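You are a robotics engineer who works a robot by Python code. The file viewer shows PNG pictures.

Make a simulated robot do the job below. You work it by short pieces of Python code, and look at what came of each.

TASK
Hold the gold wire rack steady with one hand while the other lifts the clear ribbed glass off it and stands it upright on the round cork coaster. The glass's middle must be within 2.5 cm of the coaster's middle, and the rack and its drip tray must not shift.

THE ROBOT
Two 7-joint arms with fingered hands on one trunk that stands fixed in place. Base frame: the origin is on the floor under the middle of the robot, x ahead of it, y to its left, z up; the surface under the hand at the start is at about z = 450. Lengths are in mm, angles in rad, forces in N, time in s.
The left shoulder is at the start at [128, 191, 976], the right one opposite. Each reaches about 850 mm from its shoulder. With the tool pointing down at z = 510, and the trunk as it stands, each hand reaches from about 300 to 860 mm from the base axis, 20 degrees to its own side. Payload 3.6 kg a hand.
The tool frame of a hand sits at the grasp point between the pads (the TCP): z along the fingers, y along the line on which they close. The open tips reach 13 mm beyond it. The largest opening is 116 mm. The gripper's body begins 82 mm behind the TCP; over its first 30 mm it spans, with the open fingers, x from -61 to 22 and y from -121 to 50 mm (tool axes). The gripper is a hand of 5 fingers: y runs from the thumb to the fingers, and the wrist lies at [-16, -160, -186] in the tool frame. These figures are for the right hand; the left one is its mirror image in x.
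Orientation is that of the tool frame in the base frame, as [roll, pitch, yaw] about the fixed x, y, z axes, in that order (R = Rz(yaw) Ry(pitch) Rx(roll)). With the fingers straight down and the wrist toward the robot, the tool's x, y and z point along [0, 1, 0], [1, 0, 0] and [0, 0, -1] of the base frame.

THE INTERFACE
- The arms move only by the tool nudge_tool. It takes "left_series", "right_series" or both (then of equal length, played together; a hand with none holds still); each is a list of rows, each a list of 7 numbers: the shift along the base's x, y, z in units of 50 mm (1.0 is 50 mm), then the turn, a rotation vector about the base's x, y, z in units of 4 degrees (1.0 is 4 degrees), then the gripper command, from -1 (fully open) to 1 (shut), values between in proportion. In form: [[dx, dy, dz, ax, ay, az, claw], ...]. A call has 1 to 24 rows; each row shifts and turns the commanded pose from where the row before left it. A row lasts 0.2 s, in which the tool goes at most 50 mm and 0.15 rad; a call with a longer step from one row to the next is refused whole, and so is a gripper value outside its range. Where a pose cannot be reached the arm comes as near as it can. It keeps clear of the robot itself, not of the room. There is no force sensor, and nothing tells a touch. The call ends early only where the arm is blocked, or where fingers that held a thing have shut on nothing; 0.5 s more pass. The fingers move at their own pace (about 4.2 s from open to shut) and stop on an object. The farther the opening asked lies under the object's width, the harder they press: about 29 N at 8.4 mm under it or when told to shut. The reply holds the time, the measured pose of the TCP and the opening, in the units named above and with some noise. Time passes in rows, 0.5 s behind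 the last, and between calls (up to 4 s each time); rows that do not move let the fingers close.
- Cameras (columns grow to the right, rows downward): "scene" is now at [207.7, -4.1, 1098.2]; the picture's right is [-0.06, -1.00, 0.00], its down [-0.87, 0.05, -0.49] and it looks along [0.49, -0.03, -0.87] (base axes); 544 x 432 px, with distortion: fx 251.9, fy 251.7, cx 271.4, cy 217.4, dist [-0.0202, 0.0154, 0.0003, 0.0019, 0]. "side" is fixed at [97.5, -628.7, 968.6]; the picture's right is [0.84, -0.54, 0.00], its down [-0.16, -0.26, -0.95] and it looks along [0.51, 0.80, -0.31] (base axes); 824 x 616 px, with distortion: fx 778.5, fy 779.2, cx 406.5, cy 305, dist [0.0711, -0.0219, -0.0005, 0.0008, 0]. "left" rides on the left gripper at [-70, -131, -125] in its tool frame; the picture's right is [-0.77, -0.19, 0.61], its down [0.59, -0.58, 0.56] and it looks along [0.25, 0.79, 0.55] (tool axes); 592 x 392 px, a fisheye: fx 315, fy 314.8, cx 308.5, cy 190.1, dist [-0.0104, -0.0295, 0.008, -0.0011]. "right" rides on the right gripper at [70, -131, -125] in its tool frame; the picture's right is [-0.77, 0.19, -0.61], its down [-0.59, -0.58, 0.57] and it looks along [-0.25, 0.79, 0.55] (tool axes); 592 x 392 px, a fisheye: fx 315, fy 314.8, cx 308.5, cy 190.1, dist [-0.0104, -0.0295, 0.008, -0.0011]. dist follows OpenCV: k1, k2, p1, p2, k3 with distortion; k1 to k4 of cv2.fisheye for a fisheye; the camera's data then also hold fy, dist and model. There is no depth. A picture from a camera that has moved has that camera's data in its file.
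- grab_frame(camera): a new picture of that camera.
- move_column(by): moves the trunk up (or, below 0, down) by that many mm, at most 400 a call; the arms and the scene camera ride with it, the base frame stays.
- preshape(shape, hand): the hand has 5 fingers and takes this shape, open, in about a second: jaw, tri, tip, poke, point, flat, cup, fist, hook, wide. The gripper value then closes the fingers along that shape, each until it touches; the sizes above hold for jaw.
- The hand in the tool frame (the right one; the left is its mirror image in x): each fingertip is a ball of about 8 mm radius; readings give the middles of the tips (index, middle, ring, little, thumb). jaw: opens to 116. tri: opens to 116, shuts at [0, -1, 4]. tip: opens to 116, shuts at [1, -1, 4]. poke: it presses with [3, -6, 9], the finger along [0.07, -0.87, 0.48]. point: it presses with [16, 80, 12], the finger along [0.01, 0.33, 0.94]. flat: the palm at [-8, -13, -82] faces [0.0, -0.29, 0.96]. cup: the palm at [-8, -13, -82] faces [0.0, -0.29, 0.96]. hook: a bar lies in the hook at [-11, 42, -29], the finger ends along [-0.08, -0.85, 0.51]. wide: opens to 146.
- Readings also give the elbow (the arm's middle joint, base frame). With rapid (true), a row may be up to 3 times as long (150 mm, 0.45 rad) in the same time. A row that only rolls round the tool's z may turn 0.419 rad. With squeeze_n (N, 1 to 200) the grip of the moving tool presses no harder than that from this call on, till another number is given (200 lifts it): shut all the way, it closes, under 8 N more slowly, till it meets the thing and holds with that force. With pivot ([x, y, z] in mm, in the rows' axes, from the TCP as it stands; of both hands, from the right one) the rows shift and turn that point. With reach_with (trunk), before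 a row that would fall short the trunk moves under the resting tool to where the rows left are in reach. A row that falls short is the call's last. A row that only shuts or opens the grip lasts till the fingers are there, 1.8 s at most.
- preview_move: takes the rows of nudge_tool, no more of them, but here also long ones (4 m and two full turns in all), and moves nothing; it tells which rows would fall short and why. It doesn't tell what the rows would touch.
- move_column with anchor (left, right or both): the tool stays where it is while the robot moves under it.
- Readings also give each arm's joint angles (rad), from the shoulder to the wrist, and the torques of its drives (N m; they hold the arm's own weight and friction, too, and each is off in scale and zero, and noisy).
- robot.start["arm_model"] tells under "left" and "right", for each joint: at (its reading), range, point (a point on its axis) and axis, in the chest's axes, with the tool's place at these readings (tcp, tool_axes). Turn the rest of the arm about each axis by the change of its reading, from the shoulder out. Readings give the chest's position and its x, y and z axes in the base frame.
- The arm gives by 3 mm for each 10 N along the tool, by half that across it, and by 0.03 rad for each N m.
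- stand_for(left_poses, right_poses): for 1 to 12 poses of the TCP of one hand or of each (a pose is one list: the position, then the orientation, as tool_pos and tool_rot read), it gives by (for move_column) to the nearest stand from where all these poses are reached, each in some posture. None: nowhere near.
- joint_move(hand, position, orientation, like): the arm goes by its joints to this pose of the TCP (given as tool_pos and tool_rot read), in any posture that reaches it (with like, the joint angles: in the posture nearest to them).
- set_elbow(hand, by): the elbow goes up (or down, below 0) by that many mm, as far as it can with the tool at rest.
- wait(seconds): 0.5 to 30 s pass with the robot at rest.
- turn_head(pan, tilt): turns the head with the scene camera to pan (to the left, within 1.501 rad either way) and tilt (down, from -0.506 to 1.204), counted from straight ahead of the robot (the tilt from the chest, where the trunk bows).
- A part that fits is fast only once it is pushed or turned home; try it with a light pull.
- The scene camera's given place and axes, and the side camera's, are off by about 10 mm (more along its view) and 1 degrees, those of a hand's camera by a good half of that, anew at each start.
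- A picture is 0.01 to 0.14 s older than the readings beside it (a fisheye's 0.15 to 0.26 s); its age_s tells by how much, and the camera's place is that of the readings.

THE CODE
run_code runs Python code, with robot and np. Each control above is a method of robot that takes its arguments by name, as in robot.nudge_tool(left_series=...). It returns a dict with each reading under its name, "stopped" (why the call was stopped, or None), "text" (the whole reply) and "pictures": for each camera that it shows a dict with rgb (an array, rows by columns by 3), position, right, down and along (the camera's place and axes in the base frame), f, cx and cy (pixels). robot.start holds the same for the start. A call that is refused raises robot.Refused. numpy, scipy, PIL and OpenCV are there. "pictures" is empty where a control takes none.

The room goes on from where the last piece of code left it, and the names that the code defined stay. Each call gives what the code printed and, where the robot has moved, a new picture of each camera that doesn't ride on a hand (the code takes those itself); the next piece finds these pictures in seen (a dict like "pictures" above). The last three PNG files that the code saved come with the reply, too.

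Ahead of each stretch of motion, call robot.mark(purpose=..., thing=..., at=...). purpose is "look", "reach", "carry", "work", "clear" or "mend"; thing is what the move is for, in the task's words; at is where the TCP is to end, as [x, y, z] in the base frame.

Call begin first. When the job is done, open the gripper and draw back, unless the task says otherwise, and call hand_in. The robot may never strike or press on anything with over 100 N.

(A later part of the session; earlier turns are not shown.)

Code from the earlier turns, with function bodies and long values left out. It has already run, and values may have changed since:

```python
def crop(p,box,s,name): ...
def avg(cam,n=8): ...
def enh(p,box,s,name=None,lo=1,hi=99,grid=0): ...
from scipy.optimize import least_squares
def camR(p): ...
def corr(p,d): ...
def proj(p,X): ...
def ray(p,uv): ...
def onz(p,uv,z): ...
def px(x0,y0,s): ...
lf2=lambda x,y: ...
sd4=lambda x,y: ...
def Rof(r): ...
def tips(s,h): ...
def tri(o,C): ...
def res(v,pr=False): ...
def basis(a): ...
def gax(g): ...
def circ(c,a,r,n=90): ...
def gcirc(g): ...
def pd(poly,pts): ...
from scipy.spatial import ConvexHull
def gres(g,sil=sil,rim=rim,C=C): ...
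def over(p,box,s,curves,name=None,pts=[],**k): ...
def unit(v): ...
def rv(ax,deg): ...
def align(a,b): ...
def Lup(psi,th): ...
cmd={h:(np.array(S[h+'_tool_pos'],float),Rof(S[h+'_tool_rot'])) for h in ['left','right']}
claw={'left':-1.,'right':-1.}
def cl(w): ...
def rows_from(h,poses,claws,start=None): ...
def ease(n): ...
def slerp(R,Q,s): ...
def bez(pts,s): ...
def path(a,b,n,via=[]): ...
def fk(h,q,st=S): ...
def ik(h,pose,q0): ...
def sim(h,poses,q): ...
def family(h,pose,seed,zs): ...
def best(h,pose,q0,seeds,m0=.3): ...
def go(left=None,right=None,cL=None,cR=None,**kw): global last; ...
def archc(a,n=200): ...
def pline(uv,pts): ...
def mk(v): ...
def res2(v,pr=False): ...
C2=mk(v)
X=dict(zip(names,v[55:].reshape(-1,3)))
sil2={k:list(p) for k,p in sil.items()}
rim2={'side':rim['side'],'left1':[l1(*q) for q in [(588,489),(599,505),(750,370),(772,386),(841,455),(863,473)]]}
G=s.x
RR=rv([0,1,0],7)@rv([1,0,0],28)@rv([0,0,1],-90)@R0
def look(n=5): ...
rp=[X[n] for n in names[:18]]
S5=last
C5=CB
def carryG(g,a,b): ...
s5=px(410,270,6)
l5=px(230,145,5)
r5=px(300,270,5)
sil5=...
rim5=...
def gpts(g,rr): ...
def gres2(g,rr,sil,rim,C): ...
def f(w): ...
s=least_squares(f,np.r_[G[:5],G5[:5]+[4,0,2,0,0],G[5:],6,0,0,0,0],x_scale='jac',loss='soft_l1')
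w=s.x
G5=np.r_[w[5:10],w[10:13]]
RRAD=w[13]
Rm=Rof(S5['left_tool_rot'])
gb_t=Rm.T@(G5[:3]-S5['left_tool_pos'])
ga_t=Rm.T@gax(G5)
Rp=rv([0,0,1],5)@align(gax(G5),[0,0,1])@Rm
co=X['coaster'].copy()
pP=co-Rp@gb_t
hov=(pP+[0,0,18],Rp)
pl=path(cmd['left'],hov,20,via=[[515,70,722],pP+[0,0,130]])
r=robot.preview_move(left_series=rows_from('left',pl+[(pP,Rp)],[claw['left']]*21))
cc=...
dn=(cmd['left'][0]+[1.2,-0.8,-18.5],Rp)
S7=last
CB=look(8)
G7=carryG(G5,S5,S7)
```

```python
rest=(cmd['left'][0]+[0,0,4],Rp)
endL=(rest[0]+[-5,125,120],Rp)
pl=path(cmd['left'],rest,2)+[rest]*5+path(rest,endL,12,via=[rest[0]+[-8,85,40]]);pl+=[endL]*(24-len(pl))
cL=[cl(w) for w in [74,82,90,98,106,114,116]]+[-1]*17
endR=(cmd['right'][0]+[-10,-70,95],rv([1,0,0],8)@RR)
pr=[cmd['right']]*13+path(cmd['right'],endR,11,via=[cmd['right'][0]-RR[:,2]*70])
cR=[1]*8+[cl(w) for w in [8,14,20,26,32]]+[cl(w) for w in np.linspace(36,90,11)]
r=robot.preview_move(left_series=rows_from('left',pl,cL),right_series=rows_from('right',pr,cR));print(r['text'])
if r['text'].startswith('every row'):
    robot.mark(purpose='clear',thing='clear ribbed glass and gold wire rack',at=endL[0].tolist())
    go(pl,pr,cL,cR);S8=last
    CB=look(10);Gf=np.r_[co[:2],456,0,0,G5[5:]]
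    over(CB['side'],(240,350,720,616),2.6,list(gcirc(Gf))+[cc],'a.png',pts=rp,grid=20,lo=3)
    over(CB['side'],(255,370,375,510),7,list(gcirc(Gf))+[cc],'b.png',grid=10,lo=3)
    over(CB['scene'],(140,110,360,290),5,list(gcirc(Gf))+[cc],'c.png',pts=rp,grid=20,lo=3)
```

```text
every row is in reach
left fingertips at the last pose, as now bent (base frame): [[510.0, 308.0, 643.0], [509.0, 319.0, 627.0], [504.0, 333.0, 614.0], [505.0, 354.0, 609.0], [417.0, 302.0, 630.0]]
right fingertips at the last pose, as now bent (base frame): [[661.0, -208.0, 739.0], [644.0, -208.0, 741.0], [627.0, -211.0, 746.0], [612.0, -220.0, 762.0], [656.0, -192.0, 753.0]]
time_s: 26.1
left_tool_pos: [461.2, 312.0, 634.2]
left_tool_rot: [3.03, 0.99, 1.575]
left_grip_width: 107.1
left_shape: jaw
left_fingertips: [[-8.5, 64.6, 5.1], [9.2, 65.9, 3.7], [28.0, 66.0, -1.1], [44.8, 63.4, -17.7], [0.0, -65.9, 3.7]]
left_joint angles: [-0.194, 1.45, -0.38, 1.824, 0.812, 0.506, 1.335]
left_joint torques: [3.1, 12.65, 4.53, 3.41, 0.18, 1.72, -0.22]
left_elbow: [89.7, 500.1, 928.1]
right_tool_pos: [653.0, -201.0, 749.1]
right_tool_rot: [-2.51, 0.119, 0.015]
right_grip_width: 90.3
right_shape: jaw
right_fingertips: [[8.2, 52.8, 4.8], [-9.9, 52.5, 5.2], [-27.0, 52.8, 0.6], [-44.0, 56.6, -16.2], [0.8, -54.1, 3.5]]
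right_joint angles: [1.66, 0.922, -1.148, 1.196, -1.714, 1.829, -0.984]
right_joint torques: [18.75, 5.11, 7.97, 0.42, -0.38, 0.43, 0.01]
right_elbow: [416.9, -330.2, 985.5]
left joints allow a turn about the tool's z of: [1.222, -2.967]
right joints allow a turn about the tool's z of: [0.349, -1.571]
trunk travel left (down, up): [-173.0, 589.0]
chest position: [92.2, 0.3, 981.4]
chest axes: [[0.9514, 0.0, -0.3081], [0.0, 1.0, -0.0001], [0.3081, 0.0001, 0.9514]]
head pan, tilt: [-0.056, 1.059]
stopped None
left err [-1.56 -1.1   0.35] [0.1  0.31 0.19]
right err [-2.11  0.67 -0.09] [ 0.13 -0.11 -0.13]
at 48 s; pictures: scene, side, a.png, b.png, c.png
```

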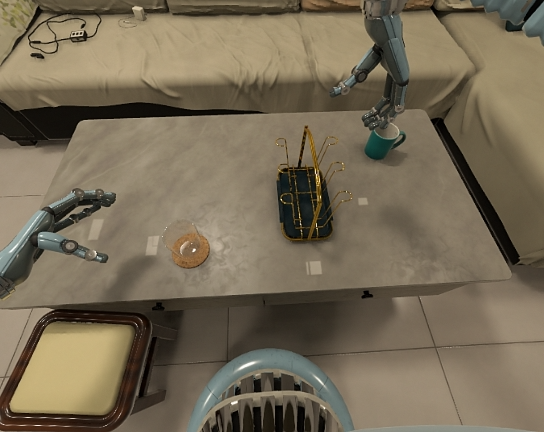

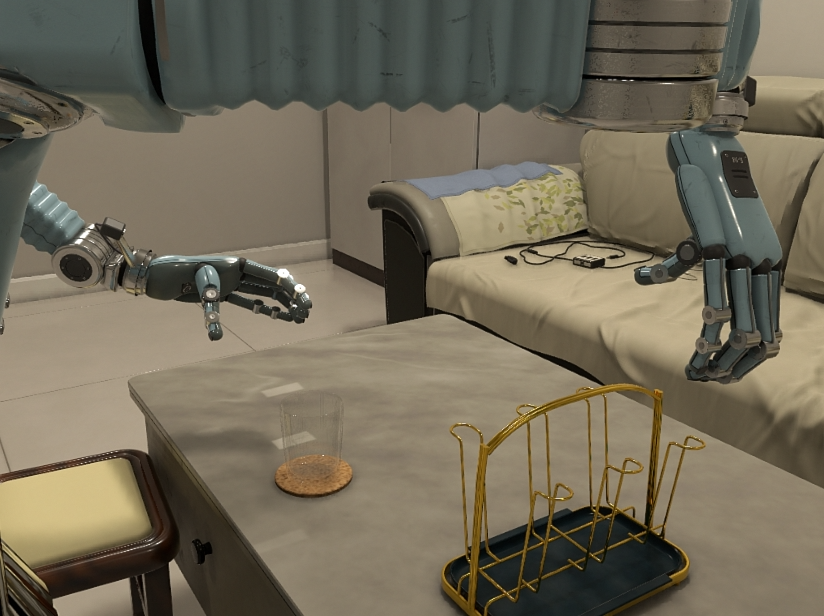

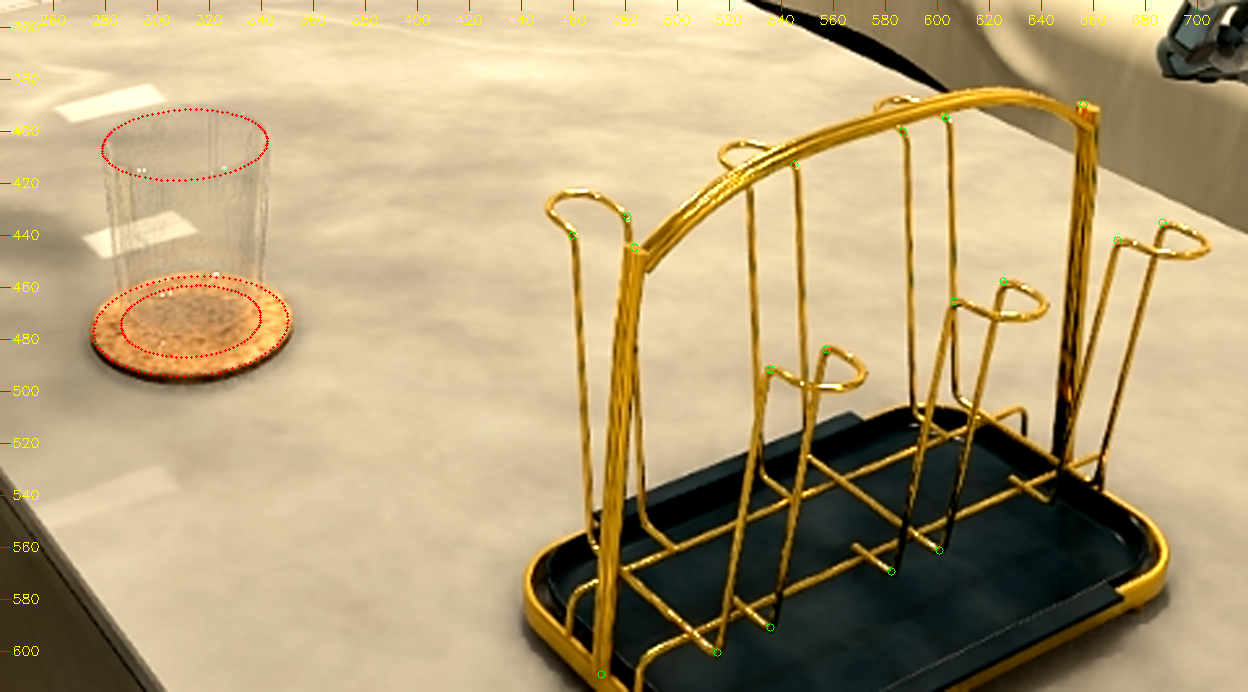

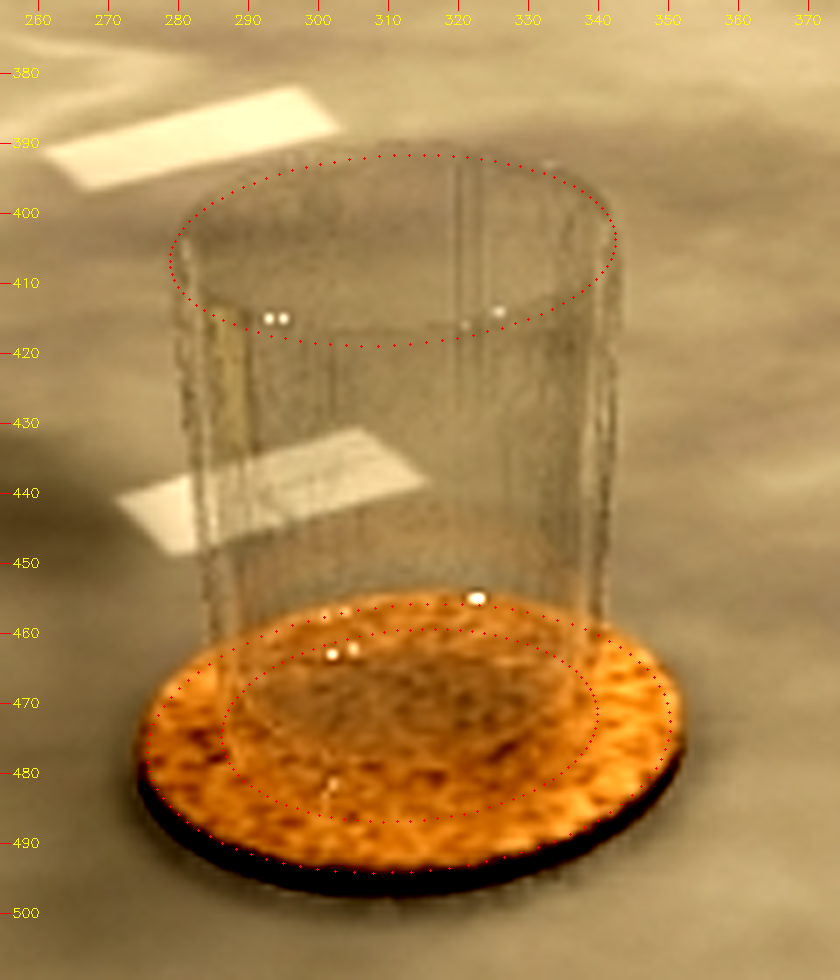

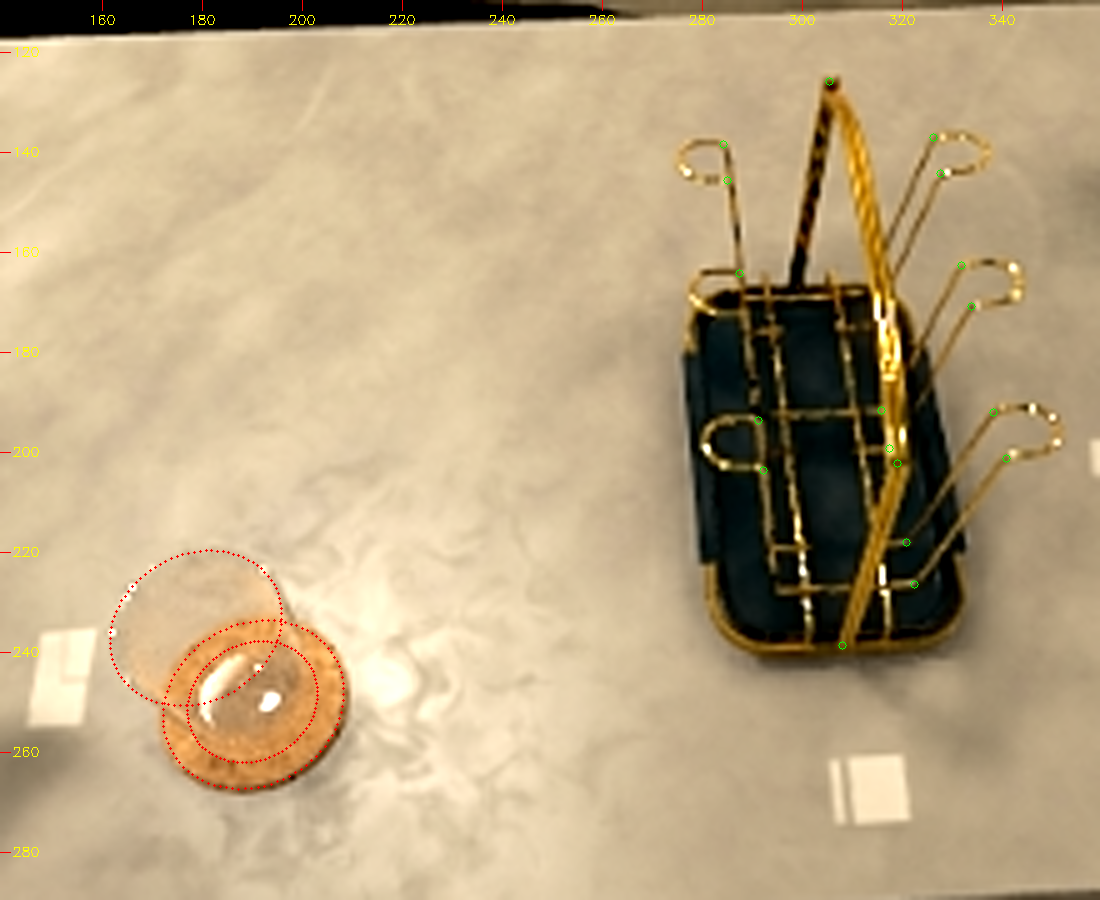

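Request:
hand_in()

```text
Handed in.
```

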